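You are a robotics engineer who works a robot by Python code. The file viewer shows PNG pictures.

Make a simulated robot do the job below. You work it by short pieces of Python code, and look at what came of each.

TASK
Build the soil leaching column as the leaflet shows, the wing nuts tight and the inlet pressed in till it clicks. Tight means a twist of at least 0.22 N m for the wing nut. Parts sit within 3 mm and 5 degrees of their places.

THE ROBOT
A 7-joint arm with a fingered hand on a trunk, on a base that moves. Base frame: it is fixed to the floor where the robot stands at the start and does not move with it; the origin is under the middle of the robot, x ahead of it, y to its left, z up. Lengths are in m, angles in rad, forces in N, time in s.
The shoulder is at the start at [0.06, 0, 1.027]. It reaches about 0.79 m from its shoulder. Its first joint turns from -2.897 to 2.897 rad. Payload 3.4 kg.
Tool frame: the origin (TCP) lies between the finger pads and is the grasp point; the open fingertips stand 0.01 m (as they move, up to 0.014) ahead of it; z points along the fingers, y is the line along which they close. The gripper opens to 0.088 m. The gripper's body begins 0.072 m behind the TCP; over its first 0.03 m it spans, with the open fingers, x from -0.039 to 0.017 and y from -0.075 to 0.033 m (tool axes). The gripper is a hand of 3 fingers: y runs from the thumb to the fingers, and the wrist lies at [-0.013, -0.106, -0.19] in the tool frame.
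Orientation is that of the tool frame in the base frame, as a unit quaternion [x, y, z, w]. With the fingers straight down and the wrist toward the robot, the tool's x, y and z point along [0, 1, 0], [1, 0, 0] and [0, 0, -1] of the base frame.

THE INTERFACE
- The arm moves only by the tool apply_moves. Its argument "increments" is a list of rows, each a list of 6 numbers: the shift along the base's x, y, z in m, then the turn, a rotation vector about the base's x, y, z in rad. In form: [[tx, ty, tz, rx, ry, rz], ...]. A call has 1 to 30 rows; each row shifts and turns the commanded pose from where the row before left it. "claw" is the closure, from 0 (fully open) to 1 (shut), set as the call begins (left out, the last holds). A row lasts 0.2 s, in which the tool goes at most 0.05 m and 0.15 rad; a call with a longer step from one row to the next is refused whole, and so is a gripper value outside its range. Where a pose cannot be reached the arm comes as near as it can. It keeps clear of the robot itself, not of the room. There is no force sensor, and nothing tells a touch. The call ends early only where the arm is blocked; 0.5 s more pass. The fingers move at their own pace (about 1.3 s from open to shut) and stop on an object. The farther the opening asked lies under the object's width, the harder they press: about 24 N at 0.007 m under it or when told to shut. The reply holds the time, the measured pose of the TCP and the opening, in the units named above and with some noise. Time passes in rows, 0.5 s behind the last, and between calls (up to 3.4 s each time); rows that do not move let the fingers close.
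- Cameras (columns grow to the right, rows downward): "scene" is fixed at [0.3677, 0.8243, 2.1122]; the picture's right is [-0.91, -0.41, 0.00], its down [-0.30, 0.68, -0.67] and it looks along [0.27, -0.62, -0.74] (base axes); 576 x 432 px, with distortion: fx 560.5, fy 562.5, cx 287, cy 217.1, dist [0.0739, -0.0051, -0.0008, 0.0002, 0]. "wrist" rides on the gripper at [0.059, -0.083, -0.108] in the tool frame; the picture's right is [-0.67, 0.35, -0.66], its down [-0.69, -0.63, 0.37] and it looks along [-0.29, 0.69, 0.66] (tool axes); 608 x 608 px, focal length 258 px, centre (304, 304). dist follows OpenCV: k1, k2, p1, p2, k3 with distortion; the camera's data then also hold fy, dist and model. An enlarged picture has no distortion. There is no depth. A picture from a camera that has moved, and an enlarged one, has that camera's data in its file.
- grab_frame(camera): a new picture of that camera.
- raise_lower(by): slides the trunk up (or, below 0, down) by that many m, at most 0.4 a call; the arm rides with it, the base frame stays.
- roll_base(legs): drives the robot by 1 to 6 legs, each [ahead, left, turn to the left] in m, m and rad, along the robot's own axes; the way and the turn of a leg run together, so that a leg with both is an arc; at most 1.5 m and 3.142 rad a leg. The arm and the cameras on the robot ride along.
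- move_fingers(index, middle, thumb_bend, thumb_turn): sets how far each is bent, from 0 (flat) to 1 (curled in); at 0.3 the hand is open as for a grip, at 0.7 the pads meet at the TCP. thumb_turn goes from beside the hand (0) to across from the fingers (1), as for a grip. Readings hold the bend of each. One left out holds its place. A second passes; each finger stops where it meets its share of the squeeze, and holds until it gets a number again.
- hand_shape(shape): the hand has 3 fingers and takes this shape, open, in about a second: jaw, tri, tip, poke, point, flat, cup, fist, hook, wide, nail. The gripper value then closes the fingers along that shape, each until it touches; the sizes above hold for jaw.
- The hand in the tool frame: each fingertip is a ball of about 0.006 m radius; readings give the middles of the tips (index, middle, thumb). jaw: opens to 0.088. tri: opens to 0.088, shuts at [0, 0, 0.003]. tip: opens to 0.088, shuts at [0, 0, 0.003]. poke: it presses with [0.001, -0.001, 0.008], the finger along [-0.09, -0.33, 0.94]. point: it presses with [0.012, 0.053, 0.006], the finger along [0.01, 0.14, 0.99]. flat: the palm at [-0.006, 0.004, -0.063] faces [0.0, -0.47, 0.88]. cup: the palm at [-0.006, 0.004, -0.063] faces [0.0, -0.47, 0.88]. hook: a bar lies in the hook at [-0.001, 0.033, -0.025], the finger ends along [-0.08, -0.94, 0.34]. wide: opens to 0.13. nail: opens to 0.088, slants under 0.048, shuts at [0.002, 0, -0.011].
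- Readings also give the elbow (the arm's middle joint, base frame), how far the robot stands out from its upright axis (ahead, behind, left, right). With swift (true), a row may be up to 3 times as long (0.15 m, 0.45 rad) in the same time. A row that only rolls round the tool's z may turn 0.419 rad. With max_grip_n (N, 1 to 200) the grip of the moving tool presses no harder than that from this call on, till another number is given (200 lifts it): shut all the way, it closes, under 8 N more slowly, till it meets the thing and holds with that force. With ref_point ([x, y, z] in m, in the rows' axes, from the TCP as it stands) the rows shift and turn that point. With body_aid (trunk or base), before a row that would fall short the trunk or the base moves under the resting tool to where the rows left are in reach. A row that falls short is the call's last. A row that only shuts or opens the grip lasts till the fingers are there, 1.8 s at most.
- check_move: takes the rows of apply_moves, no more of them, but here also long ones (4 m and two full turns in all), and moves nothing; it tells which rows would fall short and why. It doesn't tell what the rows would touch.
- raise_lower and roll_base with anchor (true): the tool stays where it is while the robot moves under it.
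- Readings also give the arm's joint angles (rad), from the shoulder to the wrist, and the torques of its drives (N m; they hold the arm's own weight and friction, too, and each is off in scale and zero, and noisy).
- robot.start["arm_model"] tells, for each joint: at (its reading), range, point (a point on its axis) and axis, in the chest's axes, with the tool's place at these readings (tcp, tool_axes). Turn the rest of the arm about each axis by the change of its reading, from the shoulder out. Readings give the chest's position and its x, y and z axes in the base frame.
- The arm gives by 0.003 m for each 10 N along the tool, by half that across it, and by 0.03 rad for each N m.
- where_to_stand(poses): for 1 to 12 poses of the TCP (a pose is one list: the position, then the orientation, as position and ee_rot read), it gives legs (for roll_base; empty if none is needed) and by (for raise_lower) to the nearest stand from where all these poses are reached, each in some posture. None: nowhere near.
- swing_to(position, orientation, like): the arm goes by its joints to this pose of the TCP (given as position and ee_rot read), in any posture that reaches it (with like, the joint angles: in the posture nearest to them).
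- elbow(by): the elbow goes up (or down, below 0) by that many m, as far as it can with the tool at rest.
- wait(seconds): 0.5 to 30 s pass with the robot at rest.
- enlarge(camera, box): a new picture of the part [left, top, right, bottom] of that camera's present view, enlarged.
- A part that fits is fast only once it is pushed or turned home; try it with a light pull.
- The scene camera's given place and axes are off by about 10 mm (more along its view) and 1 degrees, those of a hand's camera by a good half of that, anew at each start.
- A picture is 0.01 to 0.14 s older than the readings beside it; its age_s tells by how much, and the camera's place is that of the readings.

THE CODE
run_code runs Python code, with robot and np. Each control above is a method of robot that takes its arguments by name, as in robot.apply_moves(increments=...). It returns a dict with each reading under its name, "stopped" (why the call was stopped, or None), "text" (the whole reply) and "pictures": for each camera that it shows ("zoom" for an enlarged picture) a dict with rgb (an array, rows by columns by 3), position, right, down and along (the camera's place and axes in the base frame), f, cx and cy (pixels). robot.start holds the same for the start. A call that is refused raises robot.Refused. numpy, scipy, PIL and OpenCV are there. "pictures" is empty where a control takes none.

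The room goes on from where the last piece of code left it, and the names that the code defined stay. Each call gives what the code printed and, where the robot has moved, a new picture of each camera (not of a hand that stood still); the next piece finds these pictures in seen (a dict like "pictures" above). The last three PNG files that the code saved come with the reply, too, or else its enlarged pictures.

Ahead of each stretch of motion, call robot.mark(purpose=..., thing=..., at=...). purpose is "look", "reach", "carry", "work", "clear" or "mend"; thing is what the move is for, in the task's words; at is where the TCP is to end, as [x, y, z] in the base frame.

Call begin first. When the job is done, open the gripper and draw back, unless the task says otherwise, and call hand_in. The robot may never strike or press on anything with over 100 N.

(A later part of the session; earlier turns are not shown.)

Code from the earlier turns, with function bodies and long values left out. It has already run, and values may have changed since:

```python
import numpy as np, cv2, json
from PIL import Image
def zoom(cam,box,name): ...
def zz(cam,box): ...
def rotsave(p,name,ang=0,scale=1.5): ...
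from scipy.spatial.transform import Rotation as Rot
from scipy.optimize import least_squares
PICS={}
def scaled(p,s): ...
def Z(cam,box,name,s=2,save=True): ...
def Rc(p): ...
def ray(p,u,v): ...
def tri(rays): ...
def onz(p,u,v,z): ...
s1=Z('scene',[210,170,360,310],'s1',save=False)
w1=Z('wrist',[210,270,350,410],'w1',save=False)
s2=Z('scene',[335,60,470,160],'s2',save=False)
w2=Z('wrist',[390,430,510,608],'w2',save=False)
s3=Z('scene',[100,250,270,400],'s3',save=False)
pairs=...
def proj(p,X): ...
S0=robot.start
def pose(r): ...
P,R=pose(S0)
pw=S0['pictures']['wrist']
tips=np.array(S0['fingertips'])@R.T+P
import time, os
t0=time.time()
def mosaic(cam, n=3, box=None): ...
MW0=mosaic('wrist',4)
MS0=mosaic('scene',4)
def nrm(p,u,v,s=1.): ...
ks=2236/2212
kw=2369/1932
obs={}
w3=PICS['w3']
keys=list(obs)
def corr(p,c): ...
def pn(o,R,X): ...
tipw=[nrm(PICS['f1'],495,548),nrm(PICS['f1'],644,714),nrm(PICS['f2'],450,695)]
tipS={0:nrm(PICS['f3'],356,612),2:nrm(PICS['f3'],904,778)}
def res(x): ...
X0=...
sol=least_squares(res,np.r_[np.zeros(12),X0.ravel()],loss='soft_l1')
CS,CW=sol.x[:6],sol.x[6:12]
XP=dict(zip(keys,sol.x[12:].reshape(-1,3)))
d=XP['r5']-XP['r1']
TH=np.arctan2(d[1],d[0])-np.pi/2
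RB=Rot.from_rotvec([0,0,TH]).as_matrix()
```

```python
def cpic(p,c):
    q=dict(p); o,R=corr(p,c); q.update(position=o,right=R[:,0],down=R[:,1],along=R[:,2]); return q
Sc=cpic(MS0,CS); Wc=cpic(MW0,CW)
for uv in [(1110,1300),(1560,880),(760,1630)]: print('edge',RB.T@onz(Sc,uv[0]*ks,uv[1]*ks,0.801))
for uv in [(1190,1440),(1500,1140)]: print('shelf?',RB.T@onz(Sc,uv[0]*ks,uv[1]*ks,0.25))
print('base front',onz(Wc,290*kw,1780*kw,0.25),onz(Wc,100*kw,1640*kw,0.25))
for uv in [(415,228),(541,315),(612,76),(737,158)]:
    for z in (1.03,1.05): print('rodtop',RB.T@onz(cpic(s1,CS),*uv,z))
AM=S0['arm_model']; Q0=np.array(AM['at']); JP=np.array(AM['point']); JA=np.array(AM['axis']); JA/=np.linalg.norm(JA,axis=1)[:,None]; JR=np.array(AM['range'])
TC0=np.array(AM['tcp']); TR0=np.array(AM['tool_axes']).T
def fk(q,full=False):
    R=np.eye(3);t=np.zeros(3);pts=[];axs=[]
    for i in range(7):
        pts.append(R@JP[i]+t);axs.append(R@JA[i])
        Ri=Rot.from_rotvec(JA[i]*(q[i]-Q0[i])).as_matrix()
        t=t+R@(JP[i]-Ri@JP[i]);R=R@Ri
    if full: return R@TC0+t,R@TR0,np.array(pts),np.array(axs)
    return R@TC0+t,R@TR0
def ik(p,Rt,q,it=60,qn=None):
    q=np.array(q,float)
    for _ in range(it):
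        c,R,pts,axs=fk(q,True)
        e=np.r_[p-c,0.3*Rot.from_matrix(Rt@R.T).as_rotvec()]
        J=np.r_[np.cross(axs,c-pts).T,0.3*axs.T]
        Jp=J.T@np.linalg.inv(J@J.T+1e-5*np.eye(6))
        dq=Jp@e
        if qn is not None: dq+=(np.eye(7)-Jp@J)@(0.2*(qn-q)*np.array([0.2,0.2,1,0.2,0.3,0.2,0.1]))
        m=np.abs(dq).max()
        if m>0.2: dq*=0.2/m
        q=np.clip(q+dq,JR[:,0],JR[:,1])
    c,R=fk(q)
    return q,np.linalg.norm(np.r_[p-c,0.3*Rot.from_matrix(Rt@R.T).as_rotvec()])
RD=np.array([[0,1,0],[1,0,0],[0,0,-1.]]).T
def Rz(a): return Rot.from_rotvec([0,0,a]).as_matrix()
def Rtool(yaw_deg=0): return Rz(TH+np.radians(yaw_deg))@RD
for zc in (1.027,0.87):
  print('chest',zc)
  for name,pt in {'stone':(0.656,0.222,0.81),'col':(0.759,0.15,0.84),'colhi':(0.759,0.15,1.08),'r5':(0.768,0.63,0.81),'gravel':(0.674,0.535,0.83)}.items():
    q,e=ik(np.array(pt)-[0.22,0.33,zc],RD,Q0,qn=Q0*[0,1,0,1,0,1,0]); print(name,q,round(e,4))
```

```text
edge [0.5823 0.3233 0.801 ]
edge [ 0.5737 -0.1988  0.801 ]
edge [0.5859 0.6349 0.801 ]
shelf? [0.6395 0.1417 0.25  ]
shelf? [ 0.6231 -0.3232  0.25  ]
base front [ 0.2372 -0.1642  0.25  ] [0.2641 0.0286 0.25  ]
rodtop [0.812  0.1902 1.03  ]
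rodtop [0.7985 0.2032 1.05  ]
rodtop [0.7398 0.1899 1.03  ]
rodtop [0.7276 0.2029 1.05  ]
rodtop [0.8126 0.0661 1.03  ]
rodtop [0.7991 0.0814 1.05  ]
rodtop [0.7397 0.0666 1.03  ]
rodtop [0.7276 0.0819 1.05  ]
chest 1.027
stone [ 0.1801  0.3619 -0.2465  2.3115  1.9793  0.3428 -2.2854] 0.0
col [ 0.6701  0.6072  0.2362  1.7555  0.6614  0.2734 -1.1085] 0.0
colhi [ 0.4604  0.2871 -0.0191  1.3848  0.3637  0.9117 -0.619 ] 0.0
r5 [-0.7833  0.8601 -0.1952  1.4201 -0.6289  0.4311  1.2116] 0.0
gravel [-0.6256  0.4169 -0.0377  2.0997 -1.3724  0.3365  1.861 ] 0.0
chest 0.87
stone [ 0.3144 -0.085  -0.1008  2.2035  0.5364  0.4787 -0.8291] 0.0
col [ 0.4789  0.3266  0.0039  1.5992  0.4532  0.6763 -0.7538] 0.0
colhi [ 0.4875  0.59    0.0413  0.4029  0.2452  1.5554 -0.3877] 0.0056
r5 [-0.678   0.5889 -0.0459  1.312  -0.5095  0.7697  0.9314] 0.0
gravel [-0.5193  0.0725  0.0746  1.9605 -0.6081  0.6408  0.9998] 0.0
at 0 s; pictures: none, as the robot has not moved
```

```python
LOG=[]
def B(n,t,z): return RB@np.array([n,t,z],float)
def toB(X): return np.array(X)@RB
def keep(r,tag=''):
    global LAST
    LAST=r
    LOG.append((tag,{k:v for k,v in r.items() if k not in('pictures','text')}))
    P,R=pose(r)
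    e=Rot.from_matrix(RB.T@R@RD.T).as_rotvec()
    print(tag,'stop:',r['stopped'],'t',r['time_s'],'TCPb',toB(P),'rot(deg)',np.degrees(e).round(2),'w',r['width'],'q',r['joint angles'])
    return r
LAST=S0
def leg_to(n,t,head_deg=0):
    x,y,h=LAST['robot x, y, heading']
    d=B(n,t,0)-[x,y,0]; dth=TH+np.radians(head_deg)-h
    v=Rz(-h-dth/2)@d/np.sinc(dth/2/np.pi)
    return [float(v[0]),float(v[1]),float(dth)]
robot.mark(purpose='reach',thing='porous stone',at=[float(a) for a in B(0.656,0.222,0.81)])
lg=leg_to(0.22,0.33); print(lg)
r=keep(robot.roll_base(legs=[lg]),'roll A')
print(r['text']); print(toB(np.r_[r['robot x, y, heading'][:2],0]))
```

```text
[0.26908889935503927, 0.29570240607540693, -0.3129813417275543]
roll A stop: None t 2.7 TCPb [0.6814 0.3895 1.2191] rot(deg) [-0.23 -0.12 -0.24] w 0.0874 q [-0.202, -0.091, -0.031, 1.382, -0.113, 1.215, 0.175]
time_s: 2.7
position: [0.7684, 0.16, 1.2191]
ee_rot: [0.81, 0.586, -0.001, 0.002]
width: 0.0874
shape: jaw
bend: [0.3, 0.3, 0.3, 0.97]
fingertips: [[0.0049, 0.0492, 0.0016], [-0.0085, 0.0501, 0.0025], [-0.0004, -0.0501, 0.0014]]
joint angles: [-0.202, -0.091, -0.031, 1.382, -0.113, 1.215, 0.175]
joint torques: [0.29, -6.41, -0.31, -6.14, -0.04, -0.48, 0.05]
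elbow: [0.3785, 0.2218, 1.2897]
trunk travel left (down, up): [-0.5, 0.09]
robot x, y, heading: [0.3123, 0.2421, -0.318]
stands out: [0.525, 0.265, 0.279, 0.267]
chest position: [0.3119, 0.2441, 1.0264]
chest axes: [[0.9501, -0.3119, 0.0004], [0.3119, 0.9501, -0.0008], [-0.0001, 0.0008, 1.0]]
[0.2223 0.3267 0.    ]
at 3 s; pictures: scene, wrist
```

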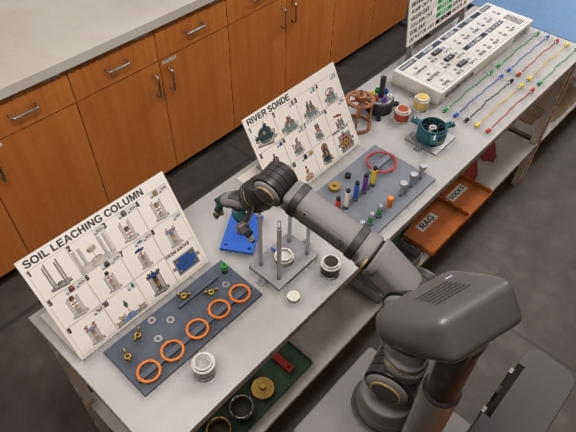

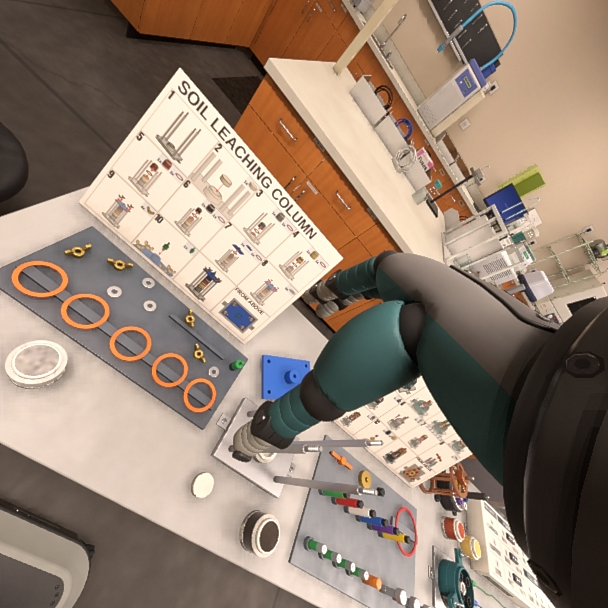

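```python
VIEWS={}
def addview(name,n=3,box=None):
    m=mosaic('wrist',n,box); m['read']={k:v for k,v in LAST.items() if k not in('pictures','text')}; m['name']=name
    VIEWS[name]=m
    P,R=pose(LAST); print(name,'cam in tool',R.T@(m['position']-P),np.degrees(Rot.from_matrix((R.T@Rc(m))@(R0C.T)).as_rotvec()))
    return m
R0C=pose(S0)[1].T@Rc(MW0)
MW0['read']={k:v for k,v in S0.items() if k not in('pictures','text','arm_model')}; MW0['name']='w0'; VIEWS['w0']=MW0
addview('w1',4)
r=keep(robot.raise_lower(by=-0.13),'lower')
addview('w2',3)
print(r['text'])
```

```text
w1 cam in tool [ 0.0588 -0.0829 -0.1073] [ 0.1422  0.0898 -0.0815]
lower stop: None t 4.8 TCPb [0.6821 0.3896 1.0895] rot(deg) [-0.23 -0.12 -0.08] w 0.0874 q [-0.201, -0.089, -0.031, 1.377, -0.112, 1.216, 0.173]
w2 cam in tool [ 0.0578 -0.0824 -0.1078] [0.0773 0.0704 0.0273]
time_s: 4.8
position: [0.7691, 0.1599, 1.0895]
ee_rot: [0.809, 0.587, -0.001, 0.002]
width: 0.0874
shape: jaw
bend: [0.3, 0.3, 0.3, 0.97]
fingertips: [[0.0049, 0.0492, 0.0016], [-0.0085, 0.0501, 0.0025], [-0.0004, -0.0501, 0.0014]]
joint angles: [-0.201, -0.089, -0.031, 1.377, -0.112, 1.216, 0.173]
joint torques: [-0.22, -6.65, -0.43, -5.67, -0.06, -0.55, 0.06]
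elbow: [0.3784, 0.2213, 1.1601]
trunk travel left (down, up): [-0.37, 0.22]
robot x, y, heading: [0.3122, 0.2421, -0.318]
stands out: [0.525, 0.265, 0.279, 0.266]
chest position: [0.3122, 0.2441, 0.8979]
chest axes: [[0.9502, -0.3117, 0.0005], [0.3117, 0.9502, -0.0006], [-0.0003, 0.0007, 1.0]]
at 5 s; pictures: scene, wrist, 084_zoom.png, 085_zoom.png, 086_zoom.png
```

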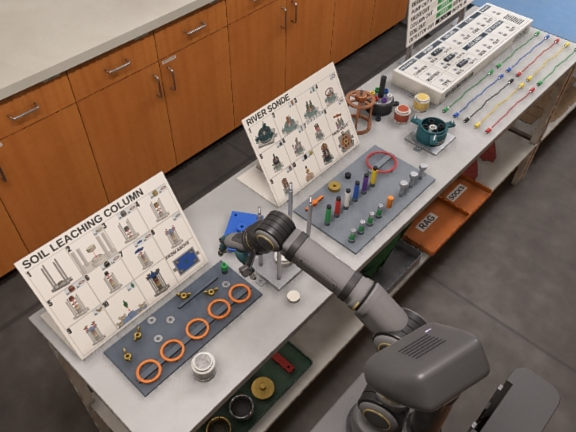

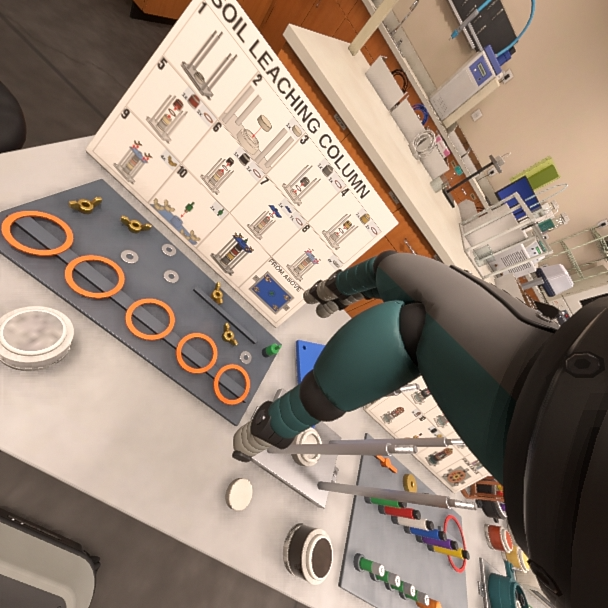

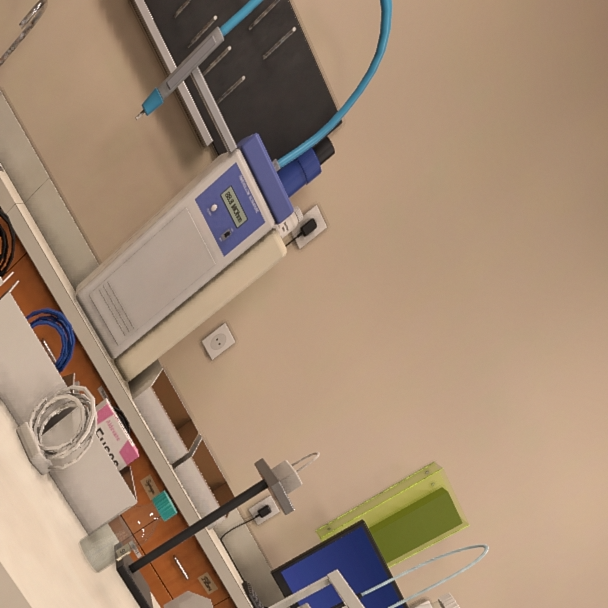

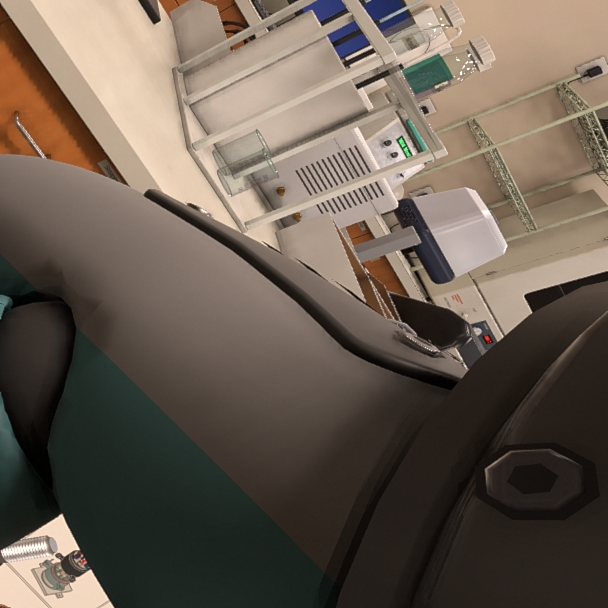

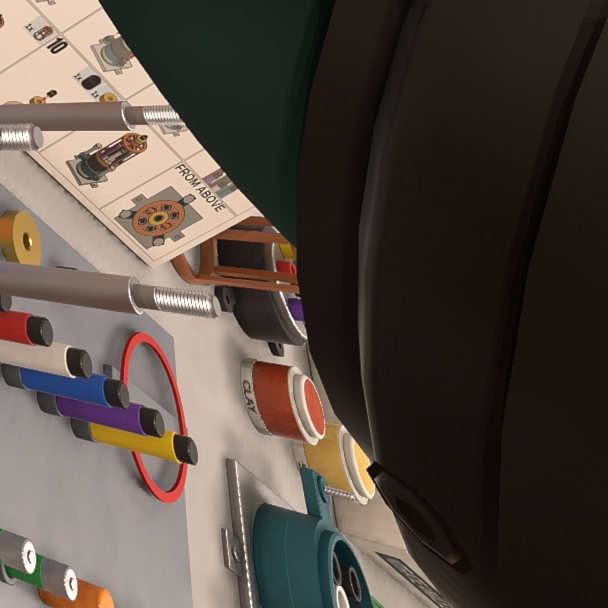

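```python
lib=r'''
import numpy as np, cv2
from scipy.spatial.transform import Rotation as Rot
from PIL import Image
def dummy(): Image.fromarray(np.zeros((8,8,3),np.uint8)).save('dummy.png')
def gray(v):
    if 'g' not in v: v['g']=cv2.cvtColor(v['rgb'],cv2.COLOR_RGB2GRAY).astype(np.float32)
    return v['g']
def Kof(v): return np.array([[v['f'],0,v['cx']-0.5],[0,v['f'],v['cy']-0.5],[0,0,1.]])
def vproj(v,X):
    c=(np.atleast_2d(X)-v['o'])@v['R']
    return c[:,:2]/c[:,2:]*v['f']+[v['cx']-0.5,v['cy']-0.5],c[:,2]
def vray(v,uv):
    uv=np.atleast_2d(uv).astype(float)
    d=np.c_[(uv-[v['cx']-0.5,v['cy']-0.5])/v['f'],np.ones(len(uv))]@v['R'].T
    return d/np.linalg.norm(d,axis=1)[:,None]
def vplane(v,uv,p0,nv):
    d=vray(v,uv); return v['o']+d*(((p0-v['o'])@nv)/(d@nv))[:,None]
def vz(v,uv,z): return vplane(v,uv,np.array([0,0,z]),np.array([0,0,1.]))
def track(lm,ref,v,search=14,h=12,thr=0.85):
    uv,zc=vproj(v,lm['X']); uv=uv[0]
    if zc[0]<0.05: return None
    H,W=gray(v).shape
    m=h+search+2
    if not(m<uv[0]<W-m and m<uv[1]<H-m): return None
    d=lm['X']-v['o']
    if abs(d@lm['n'])/np.linalg.norm(d)<0.2: return None
    # patch grid in new view -> plane -> ref view
    st=max(1.0,(v['f']/zc[0])/(ref['f']/np.linalg.norm(lm['X']-ref['o']))*0.7)
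    st=min(st,4.0)
    g=np.arange(-h,h+1)*st; gx,gy=np.meshgrid(g,g)
    Xp=vplane(v,np.c_[gx.ravel()+uv[0],gy.ravel()+uv[1]],lm['X'],lm['n'])
    ur,_=vproj(ref,Xp); ur+=lm['uv']-vproj(ref,lm['X'])[0][0]
    sc=np.linalg.norm(ur[1]-ur[0])*0.5+np.linalg.norm(ur[2*h+1]-ur[0])*0.5
    if sc>3.5: return None
    src=gray(ref)
    if sc>1.5:
        if 'g2' not in ref: ref['g2']=cv2.GaussianBlur(src,(0,0),0.9)
        src=ref['g2']
    T=cv2.remap(src,ur[:,0].reshape(gx.shape).astype(np.float32),ur[:,1].reshape(gx.shape).astype(np.float32),cv2.INTER_LINEAR)
    if T.std()<4: return None
    s=int(np.ceil(search/st))+1
    g=np.arange(-h-s,h+s+1)*st; gx,gy=np.meshgrid(g,g)
    src=gray(v)
    if st>1.5:
        if 'g2' not in v: v['g2']=cv2.GaussianBlur(src,(0,0),0.9)
        src=v['g2']
    I=cv2.remap(src,(gx+uv[0]).astype(np.float32),(gy+uv[1]).astype(np.float32),cv2.INTER_LINEAR)
    C=cv2.matchTemplate(I,T,cv2.TM_CCOEFF_NORMED)
    j,i=np.unravel_index(C.argmax(),C.shape)
    if C[j,i]<thr or i==0 or j==0 or i==C.shape[1]-1 or j==C.shape[0]-1: return None
    gr=np.array([C[j,i+1]-C[j,i-1],C[j+1,i]-C[j-1,i]])/2
    Hs=np.array([[C[j,i+1]+C[j,i-1]-2*C[j,i],(C[j+1,i+1]+C[j-1,i-1]-C[j+1,i-1]-C[j-1,i+1])/4],[0,C[j+1,i]+C[j-1,i]-2*C[j,i]]]);Hs[1,0]=Hs[0,1]
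    if np.linalg.eigvalsh(Hs).max()>-0.008: return None
    dd=-np.linalg.solve(Hs,gr)
    if np.abs(dd).max()>1: return None
    return uv+(np.array([i,j])+dd-s)*st
def skew(c):
    S=np.zeros((len(c),3,3));S[:,0,1]=-c[:,2];S[:,0,2]=c[:,1];S[:,1,0]=c[:,2];S[:,1,2]=-c[:,0];S[:,2,0]=-c[:,1];S[:,2,1]=c[:,0];return S
'''
open('lib1.py','w').write(lib); exec(lib)
def setpose(v,c):
    v['o0']=np.array(v['position'],float); v['R0']=Rc(v); v['o'],v['R']=corr(v,c)
for v in VIEWS.values(): setpose(v,CW)
MS0['name']='S'; setpose(MS0,CS); VIEWS['S']=MS0
LM=[]
def add_plane_lms(ref,corners,maxn,nv=None,mind=18):
    corners=np.array(corners)
    if nv is None:
        nv=np.cross(corners[1]-corners[0],corners[3]-corners[0]); nv/=np.linalg.norm(nv)
    uv,_=vproj(ref,corners); mask=np.zeros(gray(ref).shape,np.uint8); cv2.fillConvexPoly(mask,uv.astype(np.int32),255)
    mask=cv2.erode(mask,np.ones((21,21),np.uint8))
    pts=cv2.goodFeaturesToTrack(gray(ref),maxn,0.03,mind,mask=mask,blockSize=7)[:,0]
    for u,X in zip(pts,vplane(ref,pts,corners.mean(0),nv)): LM.append(dict(X=X,n=nv,ref=ref['name'],uv=u.astype(float),obs={ref['name']:u.astype(float)},kind='plane'))
    return nv
nL=add_plane_lms(VIEWS['w2'],[XP[k] for k in['L_TL','L_TR','L_BR','L_BL']],220)
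c2=vplane(MS0,np.array([(927,462),(1281,240),(1385,553),(1070,795)])*ks,XP['L2_BR'],nL); print(toB(c2))
add_plane_lms(MS0,c2,160,nL,12)
# general SIFT points between the hand views
sift=cv2.SIFT_create(6000)
def feats(v):
    if 'kp' not in v:
        kp,de=sift.detectAndCompute(gray(v).astype(np.uint8),None); v['kp']=np.array([k.pt for k in kp]); v['de']=de
    return v['kp'],v['de']
def add_sift(a,b,maxn=250,gate=0.012):
    ka,da=feats(a);kb,db=feats(b); out=[]
    for m,n in cv2.BFMatcher().knnMatch(da,db,k=2):
        if m.distance>0.7*n.distance: continue
        ua,ub=ka[m.queryIdx],kb[m.trainIdx]; ra,rb=vray(a,ua)[0],vray(b,ub)[0]
        if np.linalg.norm(ra@a['R']-rb@b['R'])<0.004: continue
        X,e=tri([(a['o'],ra),(b['o'],rb)]); dist=(X-a['o'])@ra
        if dist<0.25 or dist>8 or e[0]/dist>gate/2 or toB(X)[0]<0.6: continue
        if any(np.linalg.norm(ua-o['uv'])<20 for o in out): continue
        out.append(dict(X=X,n=-ra,ref=a['name'],uv=ua,obs={a['name']:ua,b['name']:ub},kind='sift'))
    out=[o for o in out if toB(o['X'])[0]>1.3][:maxn]
    LM.extend(out); return len(out)
print(add_sift(VIEWS['w1'],VIEWS['w0']))
def trackall(v,search=14,thr=0.85):
    n=0
    for lm in LM:
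        if lm['ref']==v['name'] or lm.get('dead'): continue
        if v['name']=='S' and lm['kind']=='sift': continue
        u=track(lm,VIEWS[lm['ref']],v,search,thr=thr)
        if u is not None: lm['obs'][v['name']]=u;n+=1
        else: lm['obs'].pop(v['name'],None)
    return n
for k,v in VIEWS.items(): print(k,trackall(v,25))
dummy()
```

```text
[[ 1.0663  0.0029  1.0683]
 [ 1.0637 -0.4178  1.0662]
 [ 0.9148 -0.4149  0.8052]
 [ 0.9174  0.0038  0.8073]]
62
w0 319
w1 313
w2 73
S 214
at 5 s; pictures: dummy.png
```

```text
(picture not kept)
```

```python
lib=r'''
def ba(iters=8,verbose=True,sp=0.0005,sr=0.0012):
    global CW,CS
    names=list(VIEWS); idx={n:i for i,n in enumerate(names)}; nv=len(names)
    L=[l for l in LM if len(l['obs'])>=2 and not l.get('dead')]
    ov=[];op=[];om=[];ow=[]
    for j,l in enumerate(L):
        for n,u in l['obs'].items():
            if n not in idx: continue
            v=VIEWS[n]; ov.append(idx[n]);op.append(j);om.append((u-[v['cx']-0.5,v['cy']-0.5])/v['f']);ow.append(v['f']/l.get('sig',0.4))
    ov,op,om,ow=map(np.array,(ov,op,om,ow))
    X=np.array([l['X'] for l in L]); N=6*nv+6
    for it in range(iters):
        O=np.array([VIEWS[n]['o'] for n in names]);Rs=np.array([VIEWS[n]['R'] for n in names])
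        c=np.einsum('nji,nj->ni',Rs[ov],X[op]-O[ov])
        e=(c[:,:2]/c[:,2:]-om)*ow[:,None]
        en=np.linalg.norm(e,axis=1); w=1/np.sqrt(1+(en/(2.0 if it>1 else 10))**2)
        D=np.zeros((len(c),2,3));D[:,0,0]=D[:,1,1]=1/c[:,2];D[:,:,2]=-c[:,:2]/c[:,2:]**2;D*=(ow*w)[:,None,None];e=e*w[:,None]
        Jx=D@Rs[ov].transpose(0,2,1); Jv=np.concatenate([-Jx,D@skew(c)],2)
        H=np.zeros((N,N));g=np.zeros(N)
        Hv=np.zeros((nv,6,6));np.add.at(Hv,ov,Jv.transpose(0,2,1)@Jv);gv=np.zeros((nv,6));np.add.at(gv,ov,np.einsum('nki,nk->ni',Jv,e))
        for i in range(nv): H[6*i:6*i+6,6*i:6*i+6]+=Hv[i]; g[6*i:6*i+6]+=gv[i]
        Hx=np.tile(np.eye(3)*10.0,(len(L),1,1));np.add.at(Hx,op,Jx.transpose(0,2,1)@Jx);gx=np.zeros((len(L),3));np.add.at(gx,op,np.einsum('nki,nk->ni',Jx,e))
        W=np.zeros((len(L),nv,6,3));W[op,ov]=Jv.transpose(0,2,1)@Jx;W=W.reshape(len(L),6*nv,3)
        Hi=np.linalg.inv(Hx); WH=W@Hi
        H[:6*nv,:6*nv]-=WH.transpose(1,0,2).reshape(6*nv,-1)@W.transpose(1,0,2).reshape(6*nv,-1).T; g[:6*nv]-=np.einsum('nik,nk->i',WH,gx)
        for i,n in enumerate(names):
            v=VIEWS[n]; cur=np.r_[v['R0'].T@(v['o']-v['o0']),Rot.from_matrix(v['R0'].T@v['R']).as_rotvec()]
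            J=np.zeros((6,N));J[:3,6*i:6*i+3]=v['R0'].T;J[3:,6*i+3:6*i+6]=np.eye(3)
            if n=='S': r=cur; s=np.array([.01,.01,.015,.017,.017,.017]); CS=cur
            else: r=cur-CW; J[:,-6:]=-np.eye(6); s=np.array([sp]*3+[sr]*3)*v.get('loose',1); v['dev']=r
            J/=s[:,None];H+=J.T@J;g+=J.T@(r/s)
        r0=cwres(CW); J=np.array([(cwres(CW+1e-6*np.eye(6)[k])-r0)/1e-6 for k in range(6)]).T
        H[-6:,-6:]+=J.T@J;g[-6:]+=J.T@r0
        d=-np.linalg.solve(H,g)
        X-=np.einsum('nij,nj->ni',Hi,gx+np.einsum('nik,i->nk',W,d[:6*nv]))
        for i,n in enumerate(names):
            v=VIEWS[n];v['o']=v['o']+d[6*i:6*i+3];v['R']=v['R']@Rot.from_rotvec(d[6*i+3:6*i+6]).as_matrix()
        CW=CW+d[-6:]
    for j,l in enumerate(L): l['X']=X[j]
    if verbose:
        print('median px',np.median(en)*0.4,'CW',CW,'sd',np.sqrt(np.diag(np.linalg.inv(H))[-6:]),'CS',CS)
    return {n:(int((ov==i).sum()),round(float(np.median(en[ov==i])*0.4),2) if (ov==i).any() else None) for i,n in enumerate(names)}
def camtool():
    ps=[];rs=[]
    for n,v in VIEWS.items():
        if n=='S': continue
        P,R=pose(v['read']); ps.append(R.T@(v['o0']-P)); rs.append(R.T@v['R0'])
    return np.mean(ps,0),Rot.from_matrix(np.array(rs)).mean().as_matrix()
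def cwres(c):
    r=[c/np.array([.005]*3+[.01]*3)]
    if TIPOBS:
        o=CT[0]+CT[1]@c[:3];R=CT[1]@Rot.from_rotvec(c[3:]).as_matrix()
        for X,m,s in TIPOBS: r.append((pn(o,R,X)[0]-m)/s)
    return np.concatenate(r)
'''
open('lib2.py','w').write(lib); exec(lib)
CT=camtool(); print(CT)
TIPOBS=[(np.array(t),m,0.004) for t,m in zip(S0['fingertips'],tipw)]
print(ba(12))
for k,v in VIEWS.items(): print(k,trackall(v,8))
print(ba(8))
for k,v in VIEWS.items(): print(k,v.get('dev'))
print(cwres(CW))
dummy()
```

```text
(array([ 0.0583, -0.0831, -0.1077]), array([[-0.6714, -0.6847, -0.2836],
       [ 0.3479, -0.6291,  0.6951],
       [-0.6543,  0.368 ,  0.6606]]))
median px 0.046812419462542595 CW [ 0.0034 -0.0015 -0.0013 -0.0016  0.0081  0.0029] sd [0.0006 0.0006 0.0011 0.0019 0.0026 0.0023] CS [ 0.0049  0.0047  0.0075 -0.0043  0.0059 -0.0193]
{'w0': (319, 0.06), 'w1': (368, 0.04), 'w2': (290, 0.04), 'S': (314, 0.05)}
w0 318
w1 313
w2 70
S 217
median px 0.031301510852340786 CW [ 0.0034 -0.0015 -0.0013 -0.0016  0.008   0.0028] sd [0.0006 0.0006 0.0011 0.0019 0.0026 0.0023] CS [ 0.0048  0.0047  0.0074 -0.0043  0.0059 -0.0194]
{'w0': (318, 0.04), 'w1': (367, 0.03), 'w2': (287, 0.03), 'S': (317, 0.03)}
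w0 [ 0.0001 -0.0001 -0.     -0.      0.0004 -0.0008]
w1 [ 0.0003 -0.      0.0002  0.0002  0.0002  0.    ]
w2 [-0.0003  0.0001 -0.0001 -0.0003 -0.0005  0.0008]
S None
[ 0.6816 -0.3093 -0.2607 -0.1623  0.8014  0.2779  0.3374  0.5686 -0.2717 -0.7434 -0.0146  0.092 ]
at 5 s; pictures: dummy.png
```

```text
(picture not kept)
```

```python
lib=r'''
from scipy.ndimage import map_coordinates, gaussian_filter1d
from scipy.optimize import least_squares
def look(v,X,size,px=500,up=(0,0,1.)):
    X=np.array(X,float); a=X-v['o']; dist=np.linalg.norm(a); a/=dist
    rt=np.cross(a,up); rt/=np.linalg.norm(rt); R=np.array([rt,np.cross(a,rt),a]).T
    q=dict(o=v['o'],R=R,f=px*dist/size,cx=px/2,cy=px/2,name=v.get('name'))
    Hm=Kof(v)@v['R'].T@R@np.linalg.inv(Kof(q))
    q['rgb']=cv2.warpPerspective(v['rgb'],Hm,(px,px),flags=cv2.INTER_CUBIC|cv2.WARP_INVERSE_MAP)
    return q
def circ(c,r,n=90,nv=None):
    a=np.linspace(0,2*np.pi,n,endpoint=False); P=np.c_[np.cos(a),np.sin(a),0*a]*r
    if nv is not None:
        nv=np.array(nv,float)/np.linalg.norm(nv); e1=np.cross([0,1,0.],nv);e1/=np.linalg.norm(e1); P=P@np.array([e1,np.cross(nv,e1),nv])
    return P+c
def draw(q,curves,col=(0,255,0),dots=True):
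    im=q['rgb'].copy()
    for C in curves:
        uv,zc=vproj(q,C)
        for u in uv[zc>0]:
            if np.abs(u).max()<1e4: cv2.circle(im,(int(u[0]*16),int(u[1]*16)),14,col,-1,cv2.LINE_AA,4)
    return im
def sheet(ims,name,cols=3):
    h=max(i.shape[0] for i in ims);w=max(i.shape[1] for i in ims);cols=min(cols,len(ims));rows=-(-len(ims)//cols)
    S=np.zeros((rows*h,cols*w,3),np.uint8)
    for k,i in enumerate(ims): S[k//cols*h:k//cols*h+i.shape[0],k%cols*w:k%cols*w+i.shape[1]]=i
    Image.fromarray(S).save(name+'.png')
def rgbf(v):
    if 'rf' not in v: v['rf']=cv2.GaussianBlur(v['rgb'],(0,0),0.7)
    return v['rf']
def edges(v,P,Tn,rng,chan=None,sign=0,minmag=4):
    uv,zc=vproj(v,P); u2,_=vproj(v,P+1e-5*Tn); t=u2-uv; t/=np.linalg.norm(t,axis=1)[:,None]+1e-12; nr=np.c_[t[:,1],-t[:,0]]
    k=max(2.5,rng*v['f']/max(np.median(zc),0.02)); st=max(0.5,k/25); s=np.arange(-k-2*st,k+2*st+1e-6,st)
    G=uv[:,None,:]+s[None,:,None]*nr[:,None,:]
    im=rgbf(v);H,W=im.shape[:2]
    ok=(G[...,0].min(1)>1)&(G[...,0].max(1)<W-2)&(G[...,1].min(1)>1)&(G[...,1].max(1)<H-2)&(zc>0.02)
    I=sum(cv2.remap(im,(G[...,0]+o*t[:,0:1]).astype(np.float32),(G[...,1]+o*t[:,1:2]).astype(np.float32),cv2.INTER_CUBIC).astype(np.float32) for o in(-1.5,0,1.5))/3
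    dI=gaussian_filter1d(I,max(1,0.6/st),axis=1,order=1)/st
    if chan is not None:
        m=dI@np.array(chan,float); m=np.maximum(m*sign,0) if sign else np.abs(m)
    else: m=np.linalg.norm(dI,axis=2)
    pk=np.zeros_like(m); pk[:,1:-1]=np.where((m[:,1:-1]>=m[:,2:])&(m[:,1:-1]>=m[:,:-2]),m[:,1:-1],0)
    j=(pk*np.exp(-0.5*(s/k/0.8)**2)).argmax(1); j=np.clip(j,1,len(s)-2); i=np.arange(len(P))
    a,b,c=m[i,j-1],m[i,j],m[i,j+1]; off=s[j]+st*np.clip(0.5*(a-c)/(a-2*b+c-1e-9),-1,1)
    ok&=pk[i,j]>minmag
    return uv+off[:,None]*nr,nr,ok
def fitmodel(fun,x0,views,rngs=(0.003,0.0015,0.0008,0.0005),prior=None,verbose=True):
    # fun(x,v)-> list of (P,T,opts) curves seen in view v
    x=np.array(x0,float)
    for rng in rngs:
        E=[[edges(v,P,T,rng,**o) for P,T,o in fun(x,v)] for v in views]
        def res(y):
            r=[]
            for v,Ev in zip(views,E):
                for (P,T,o),(u,nr,ok) in zip(fun(y,v),Ev):
                    uv,zc=vproj(v,P); r.append((((uv-u)*nr).sum(1)*zc/v['f'])[ok]*1000)
            if prior is not None: r.append((y-np.array(x0))/np.array(prior)*0.1)
            return np.concatenate(r)
        s=least_squares(res,x,loss='cauchy',f_scale=rng*1000/4,x_scale=0.001); x=s.x
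    if verbose: print('  fit n',len(s.fun),'inl',round(float((np.abs(s.fun)<0.15).mean()),2),'med mm',round(float(np.median(np.abs(s.fun))),3))
    return x
def cc(c,r,v=None,part=None,n=90,nv=None,**o):
    P=circ(np.array(c,float),r,n,nv); T=np.roll(P,-1,0)-np.roll(P,1,0); T/=np.linalg.norm(T,axis=1)[:,None]
    if part is not None:
        ref=part[1] if isinstance(part,tuple) else c
        sg=part[0] if isinstance(part,tuple) else part
        d=v['o'][:2]-np.array(ref)[:2]; a0=np.arctan2(d[1],d[0])+(0 if sg>0 else np.pi); a=a0+np.linspace(-1.25,1.25,n//2)
        P=np.c_[np.cos(a),np.sin(a),0*a]*r+c; T=np.c_[-np.sin(a),np.cos(a),0*a]
    return P,T,o
def sil(c,r,z0,z1,v,n=20,**o):
    d=v['o'][:2]-np.array(c)[:2]; D=np.linalg.norm(d); a0=np.arctan2(d[1],d[0]); out=[]
    for sg in(1,-1):
        a=a0+sg*np.arccos(min(1,r/D)); P=np.c_[np.full(n,c[0]+r*np.cos(a)),np.full(n,c[1]+r*np.sin(a)),np.linspace(z0,z1,n)]
        out.append((P,np.tile([0,0,float(sg)],(n,1)),o))
    return out
def showfit(fun,x,views,X,size,name,px=400,cols=4):
    ims=[]
    for v in views:
        q=look(v,X,size,px); ims.append(draw(q,[c[0][::2] for c in fun(x,v)]))
    if name: sheet(ims,name,cols)
    return ims
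'''
open('lib3.py','w').write(lib); exec(lib)
V=VIEWS
def trio(k):
    return tri([(V['S']['o'],(lambda d:d/np.linalg.norm(d))(V['S']['R']@np.r_[obs[k][0],1])),(V['w0']['o'],(lambda d:d/np.linalg.norm(d))(V['w0']['R']@np.r_[obs[k][1],1]))])
for k in keys:
    X,e=trio(k); XP[k]=X; print(k,toB(X),round(e[0]*1000,2))
vs=[V[k] for k in['S','w0','w1','w2']]
sheet([look(v,XP['stone'],0.06,400)['rgb'] for v in vs]+[look(v,XP['cup'],0.09,400)['rgb'] for v in vs],'a1',4)
```

```text
bFL [0.6957 0.2326 0.8161] 0.19
bBL [0.8153 0.2324 0.814 ] 0.67
bFR [0.696  0.0648 0.8168] 0.06
screwL [0.7554 0.2456 0.8083] 0.92
stone [0.6536 0.2204 0.8118] 0.72
topsoil [0.6368 0.0834 0.8523] 0.63
hole1 [0.9163 0.2279 0.8182] 0.18
hole2 [0.8577 0.1899 0.8169] 0.1
boss [0.9186 0.1585 0.8398] 0.09
inlet [0.8517 0.2931 0.8542] 0.31
washer [0.8185 0.3209 0.8097] 0.22
ring [0.7646 0.3187 0.8169] 0.46
cup [0.7559 0.1486 0.8384] 1.28
clay [ 0.89   -0.6341  0.8525] 0.27
sand [ 0.8787 -0.7443  0.8513] 0.28
post [ 0.9901 -0.6326  0.947 ] 0.1
cage [ 0.9876 -0.4954  0.9599] 0.04
L_TL [1.0642 0.7195 1.0644] 0.03
L_TR [1.0636 0.2997 1.0654] 0.33
L_BL [0.9161 0.7175 0.8045] 0.14
L_BR [0.9115 0.3018 0.8095] 1.21
L2_BR [ 0.907  -0.4059  0.8173] 0.25
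m2n [ 0.6216 -0.4426  0.81  ] 1.42
m2f [ 0.8676 -0.4442  0.8114] 0.32
mNL [0.7262 0.6711 0.8056] 0.18
mFL [0.8944 0.6701 0.8056] 0.83
gravel [0.6707 0.532  0.8529] 0.5
r1 [0.7645 0.3189 0.8178] 0.44
r2 [0.769  0.3911 0.8173] 0.36
r3 [0.7658 0.4704 0.8178] 0.41
r4 [0.7653 0.5539 0.8174] 0.56
r5 [0.7638 0.6284 0.8173] 0.43
wa1 [0.8192 0.3208 0.809 ] 0.3
wa2 [0.8433 0.4982 0.8087] 0.23
wa3 [0.8778 0.5325 0.809 ] 0.02
wa4 [0.8229 0.555  0.8084] 0.02
n1 [0.824  0.3693 0.8195] 0.01
n2 [0.8706 0.4279 0.8184] 0.25
n3 [0.8637 0.5861 0.8187] 0.11
n4 [0.8345 0.6389 0.8181] 0.1
at 5 s; pictures: a1.png
```

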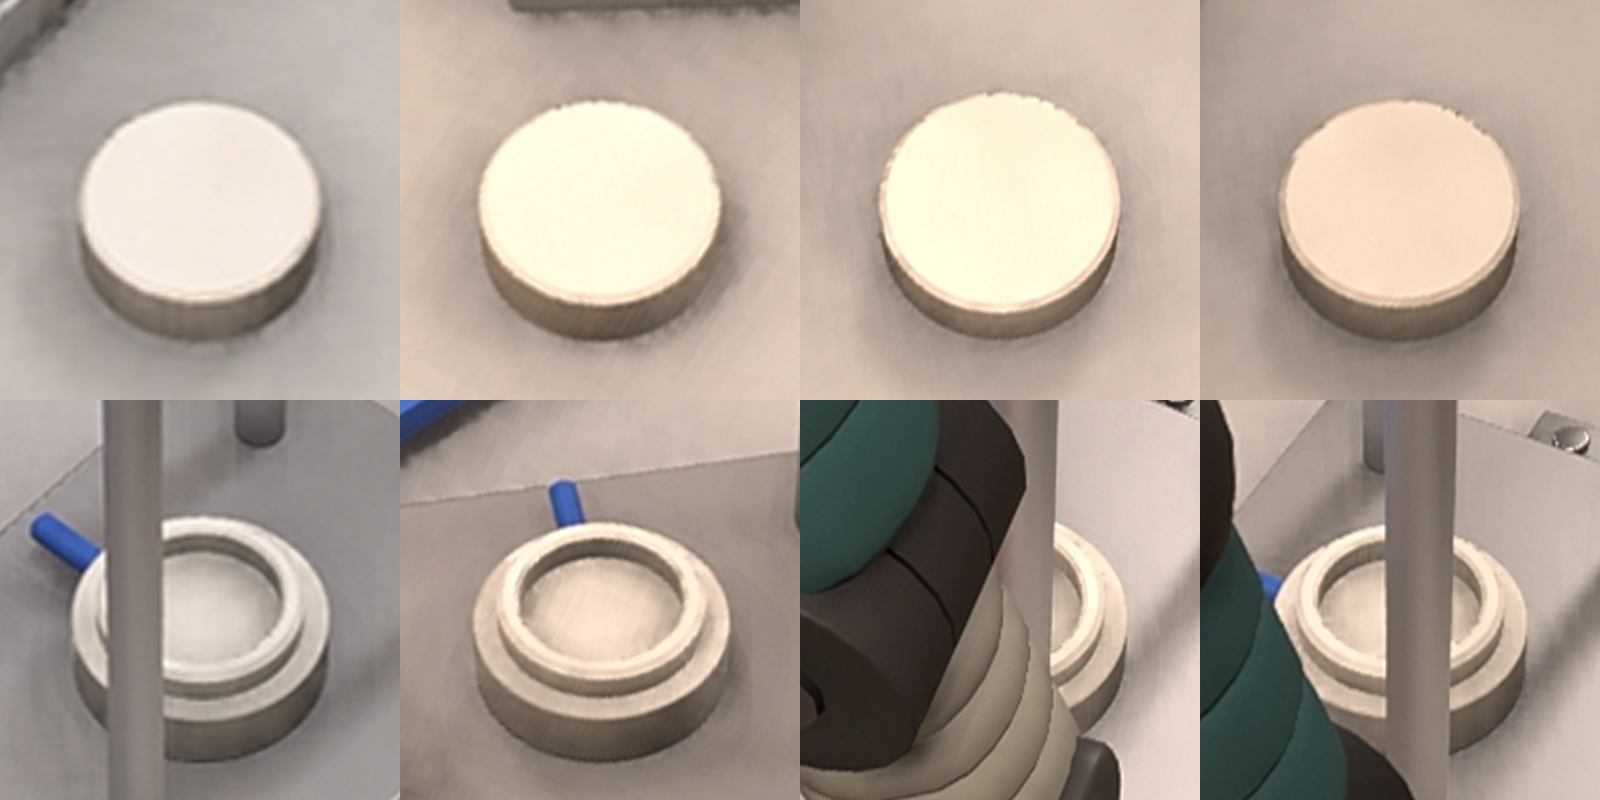

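```python
OR=[1,0,-1.]
def ringfun(x,v):
    c=x[:3]; ro,ri,h=x[3:6]; cb=c-[0,0,h]
    return [cc(c,ro,v,-1,chan=OR),cc(cb,ro,v,1,chan=OR),cc(c,ri,v,1,chan=OR),cc(cb,ri,v,-1,chan=OR)]
RING={}
for k in['r1','r2','r3','r4','r5']:
    x=fitmodel(ringfun,np.r_[XP[k]+[0,0,0.001],0.030,0.024,0.003],vs,rngs=(0.002,0.001,0.0006)); RING[k]=x; print(k,toB(x[:3]),x[3:])
def washfun(x,v):
    c=x[:3]; return [cc(c,x[3],v,-1,n=50),cc(c,x[4],v,1,n=30)]
WASH={}
for k in['wa1','wa2','wa3','wa4']:
    x=fitmodel(washfun,np.r_[XP[k],0.011,0.0045],vs,rngs=(0.0015,0.001,0.0006)); WASH[k]=x; print(k,toB(x[:3]),x[3:])
def stonefun(x,v):
    c=x[:3]; return [cc(c,x[3],v,-1),cc(c,x[3],v,1),cc(c-[0,0,x[4]],x[3],v,1)]
xs=fitmodel(stonefun,np.r_[XP['stone']-[0,0,0.0005],0.018,0.010],vs,rngs=(0.0015,0.001,0.0006)); print('stone',toB(xs[:3]),xs[3:])
ims=showfit(ringfun,RING['r1'],vs,XP['r1'],0.08,None)+showfit(stonefun,xs,vs,XP['stone'],0.06,None)
cupc=XP['cup']
ROD0={k:cupc+RB@np.array([a*0.035,b*0.06,0]) for k,(a,b) in {'NL':(-1,1),'NR':(-1,-1),'FL':(1,1),'FR':(1,-1)}.items()}
for v in vs:
    q=look(v,B(0.756,0.149,0.94),0.32,400); ims.append(draw(q,[np.c_[np.tile(c[:2],(12,1)),np.linspace(0.816,1.057,12)] for c in ROD0.values()]))
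sheet(ims,'a1',4)
```

```text
fit n 720 inl 0.85 med mm 0.048
r1 [0.7647 0.3186 0.8184] [0.0302 0.024  0.0011]
  fit n 720 inl 0.89 med mm 0.042
r2 [0.7693 0.3909 0.8182] [0.0302 0.0239 0.001 ]
  fit n 720 inl 0.87 med mm 0.046
r3 [0.7664 0.4701 0.818 ] [0.0302 0.024  0.0011]
  fit n 720 inl 0.84 med mm 0.05
r4 [0.7655 0.5538 0.8177] [0.0302 0.024  0.001 ]
  fit n 720 inl 0.7 med mm 0.068
r5 [0.7644 0.6283 0.8175] [0.0302 0.024  0.0009]
  fit n 160 inl 0.99 med mm 0.028
wa1 [0.8189 0.3207 0.8094] [0.0109 0.0043]
  fit n 160 inl 0.97 med mm 0.033
wa2 [0.8434 0.498  0.8091] [0.0108 0.0044]
  fit n 160 inl 0.95 med mm 0.029
wa3 [0.878  0.5322 0.809 ] [0.0109 0.0043]
  fit n 160 inl 0.96 med mm 0.033
wa4 [0.8227 0.5551 0.8088] [0.0108 0.0044]
  fit n 540 inl 0.9 med mm 0.041
stone [0.6537 0.2204 0.811 ] [0.018  0.0109]
at 5 s; pictures: a1.png
```

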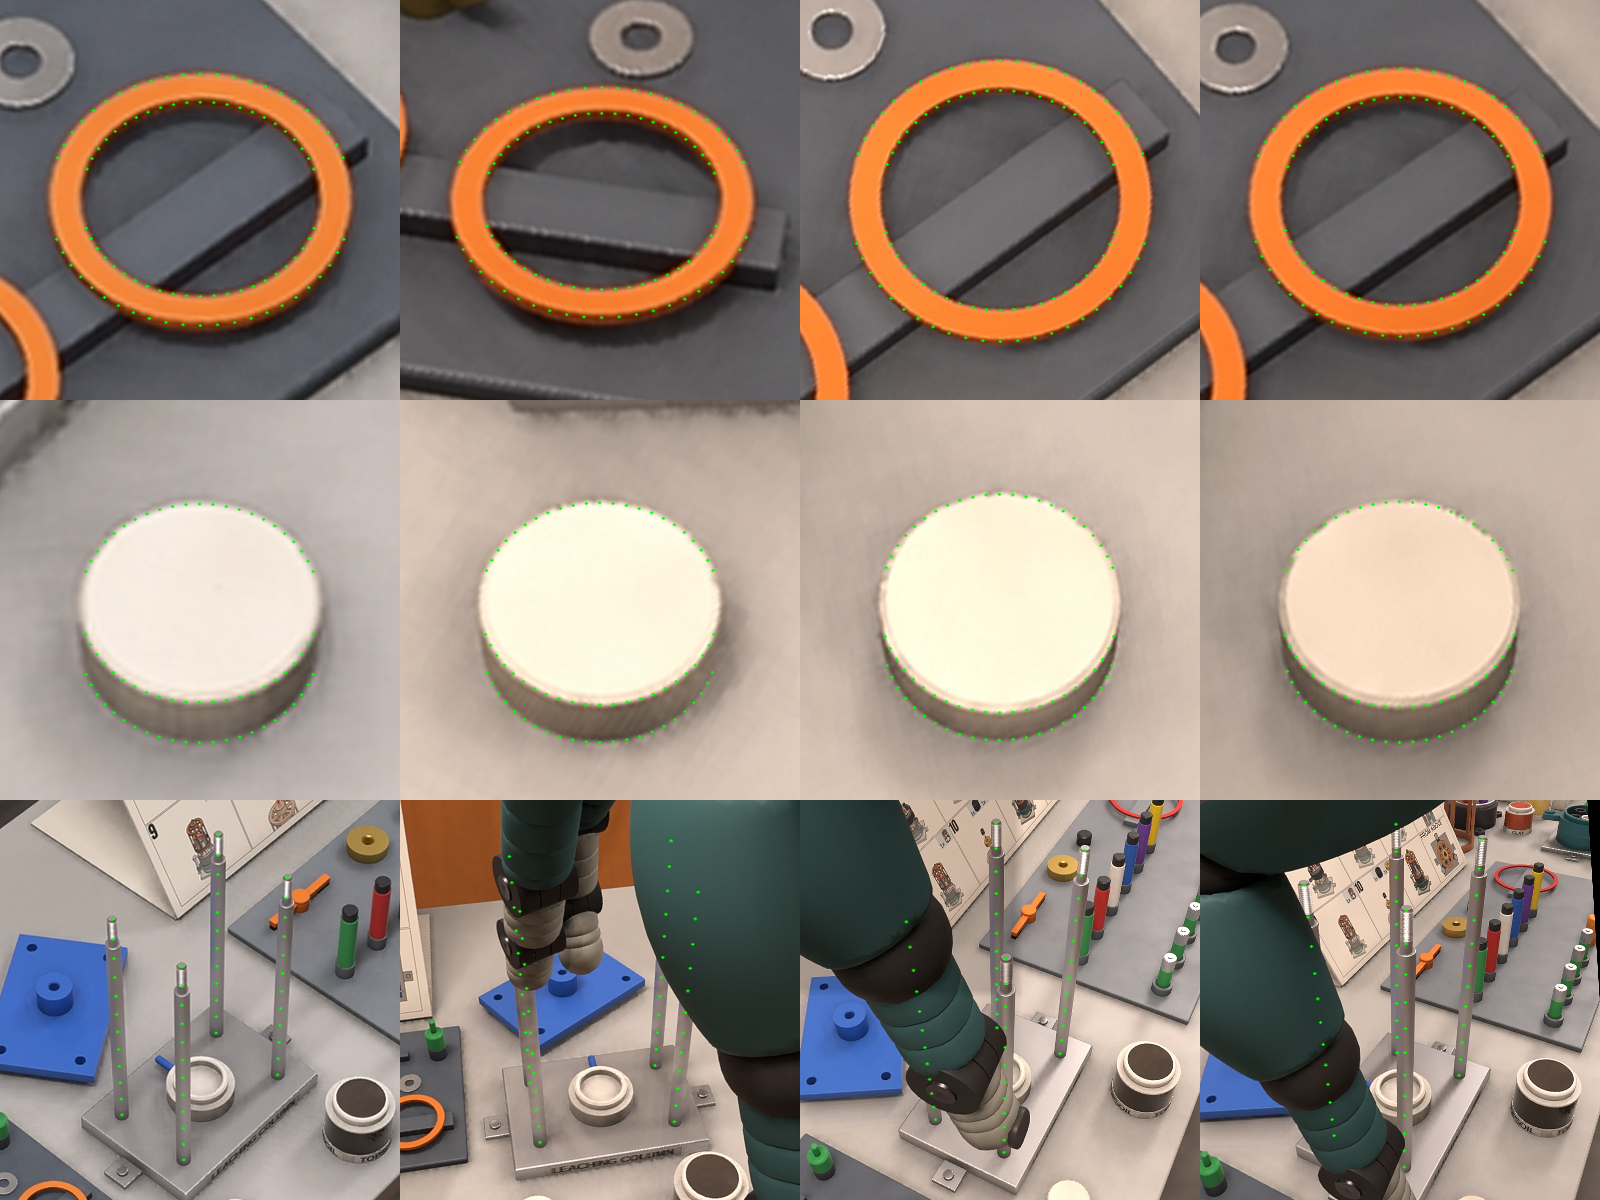

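```python
SG={'NL':(-1,1),'NR':(-1,-1),'FL':(1,1),'FR':(1,-1)}
def rodsfun(x,v):
    out=[]
    for k,(a,b) in SG.items():
        c=np.r_[x[:2],0]+Rz(x[2])@np.array([a*x[3],b*x[4],0])
        for P,T,o in sil(c,x[5],0.83,1.025,v,n=30):
            P=P.copy(); P[:,:2]+=(P[:,2:]-0.83)*x[6:8]; out.append((P,T,o))
    return out
xr=fitmodel(rodsfun,np.r_[cupc[:2],TH,0.035,0.06,0.006,0,0],[V['S'],V['w1'],V['w2']],rngs=(0.002,0.001,0.0006))
print(toB(np.r_[xr[:2],0]),np.degrees(xr[2]),xr[3:6],'lean (n,t)',toB(np.r_[xr[6:8],0]))
P=np.array([toB(x[:3]) for x in RING.values()]+[toB(x[:3]) for x in WASH.values()])
A=np.c_[P[:,:2],np.r_[[1]*5,[0]*4],np.r_[[0]*5,[1]*4]]; print('slope',np.linalg.lstsq(A,P[:,2],rcond=None)[0])
def cupfun(x,v):
    c=np.r_[x[:2],0]; Zc=lambda z:c+[0,0,z]
    return [cc(Zc(x[2]),x[3],v,1),cc(Zc(x[4]),x[3],v,1),cc(Zc(x[5]),x[6],v,-1),cc(Zc(x[5]-0.0005),x[7],v,1),cc(Zc(x[5]-0.001),x[7],v,-1),cc(Zc(x[8]),x[7],v,-1),cc(Zc(x[4]),x[6],v,1)]+sil(c,x[3],x[2]+0.002,x[4]-0.002,v,8)
xc=fitmodel(cupfun,np.r_[xr[:2],0.816,0.029,0.832,0.839,0.023,0.019,0.832],[V['S'],V['w0'],V['w2']],rngs=(0.0015,0.001,0.0006))
print(toB(np.r_[xc[:2],0]),xc[2:])
sheet(showfit(cupfun,xc,[V['S'],V['w0'],V['w2']],cupc,0.08,None,500),'a1',3)
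```

```text
fit n 567 inl 0.77 med mm 0.054
[0.7561 0.1482 0.    ] -18.06803041604917 [0.0351 0.0601 0.006 ] lean (n,t) [-0.0023  0.0021  0.    ]
slope [ 0.0036 -0.0028  0.8165  0.8074]
  fit n 846 inl 0.68 med mm 0.089
[0.756  0.1483 0.    ] [0.8154 0.0289 0.8311 0.8392 0.0231 0.0189 0.8315]
at 5 s; pictures: a1.png
```

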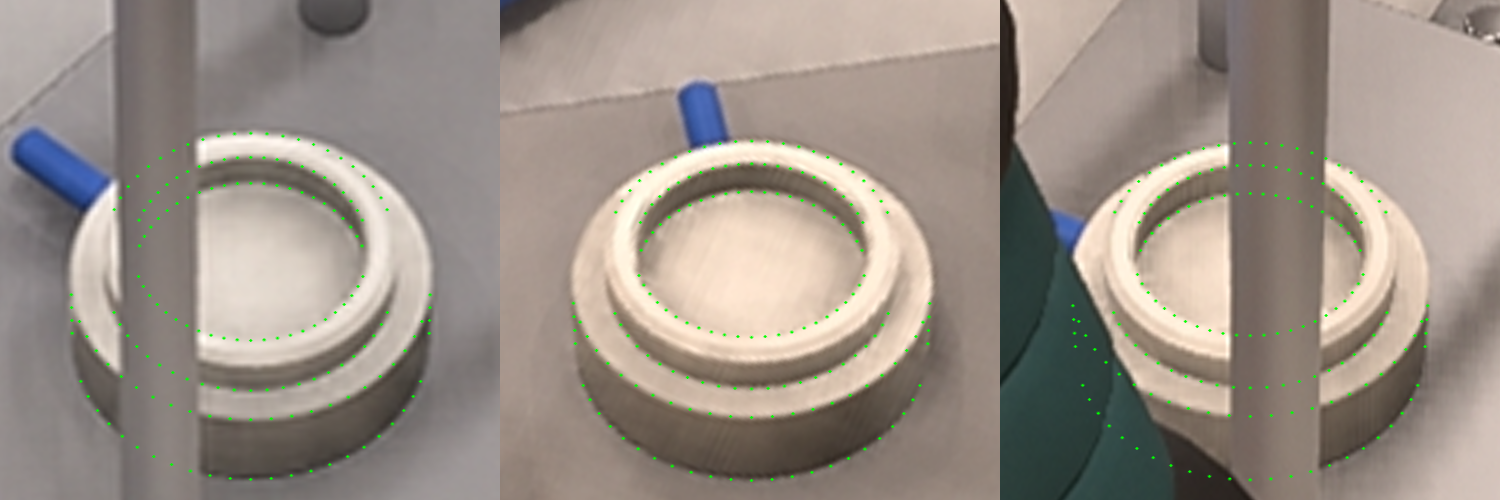

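```python
up=RB@np.array([-0.0026,0.0025,1.]); UPS=V['S']['R'].T@up/np.linalg.norm(up)
src=open('lib2.py').read().replace("        r0=cwres(CW);","""        i=idx['S'];RS=VIEWS['S']['R'];r=(RS@UPS)[:2]/0.0003;J=-(RS@skew(UPS[None])[0])[:2]/0.0003
        H[6*i+3:6*i+6,6*i+3:6*i+6]+=J.T@J;g[6*i+3:6*i+6]+=J.T@r
        r0=cwres(CW);""")
open('lib2.py','w').write(src); exec(src)
print(ba(6))
P,R=pose(S0)
def tri_tool(a,b):
    X,e=tri([(V['S']['o'],(lambda d:d/np.linalg.norm(d))(V['S']['R']@np.r_[a,1])),(V['w0']['o'],(lambda d:d/np.linalg.norm(d))(V['w0']['R']@np.r_[b,1]))]); return R.T@(X-P),round(e[0]*1000,2)
f1,f2,f3=PICS['f1'],PICS['f2'],PICS['f3']
print('PIP',tri_tool(nrm(f3,437,550),nrm(f1,746,321)))
print('DIP',tri_tool(nrm(f3,383,601),nrm(f1,532,429)))
print('thIP',tri_tool(nrm(f3,884,735),nrm(f2,600,385)))
print('tip',tri_tool(nrm(f3,356,612),nrm(f1,495,548)))
print('thtip',tri_tool(nrm(f3,904,778),nrm(f2,450,695)))
print('MCP',tri_tool(nrm(f3,535,412),nrm(MW0,1232,840,kw)))
print('thMCP',tri_tool(nrm(f3,878,610),nrm(MW0,1025,1262,kw)))
q=look(V['S'],P+R@[0,-0.05,-0.09],0.32,900)
cv=[]
for y in np.arange(-0.14,0.07,0.02): cv.append(np.array([[0,y,z] for z in np.arange(-0.22,0.011,0.02)])@R.T+P)
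im=draw(q,cv); 
for X,col in (([0.059,-0.083,-0.108],(255,0,0)),([-0.013,-0.106,-0.19],(255,255,0)),([0,0,0],(0,255,255))):
    cv2.circle(im,tuple(int(a) for a in vproj(q,P+R@X)[0][0]),5,col,2)
sheet([im],'a1')
```

```text
median px 0.031041859093471087 CW [ 0.0039 -0.0017 -0.0014 -0.0026  0.0051  0.0045] sd [0.0004 0.0005 0.0011 0.0015 0.0011 0.0014] CS [ 0.0041  0.0004  0.0077 -0.0079  0.0065 -0.0191]
{'w0': (318, 0.04), 'w1': (367, 0.03), 'w2': (287, 0.03), 'S': (317, 0.03)}
PIP (array([ 0.0139,  0.0362, -0.0315]), np.float64(0.03))
DIP (array([ 0.0119,  0.0441, -0.0112]), np.float64(0.23))
thIP (array([ 0.008 , -0.045 , -0.0162]), np.float64(0.35))
tip (array([0.0049, 0.0498, 0.002 ]), np.float64(0.12))
thtip (array([-0.0029, -0.0494,  0.0053]), np.float64(0.09))
MCP (array([ 0.0087,  0.0255, -0.0665]), np.float64(0.66))
thMCP (array([ 0.0047, -0.0378, -0.0442]), np.float64(0.68))
at 5 s; pictures: a1.png
```

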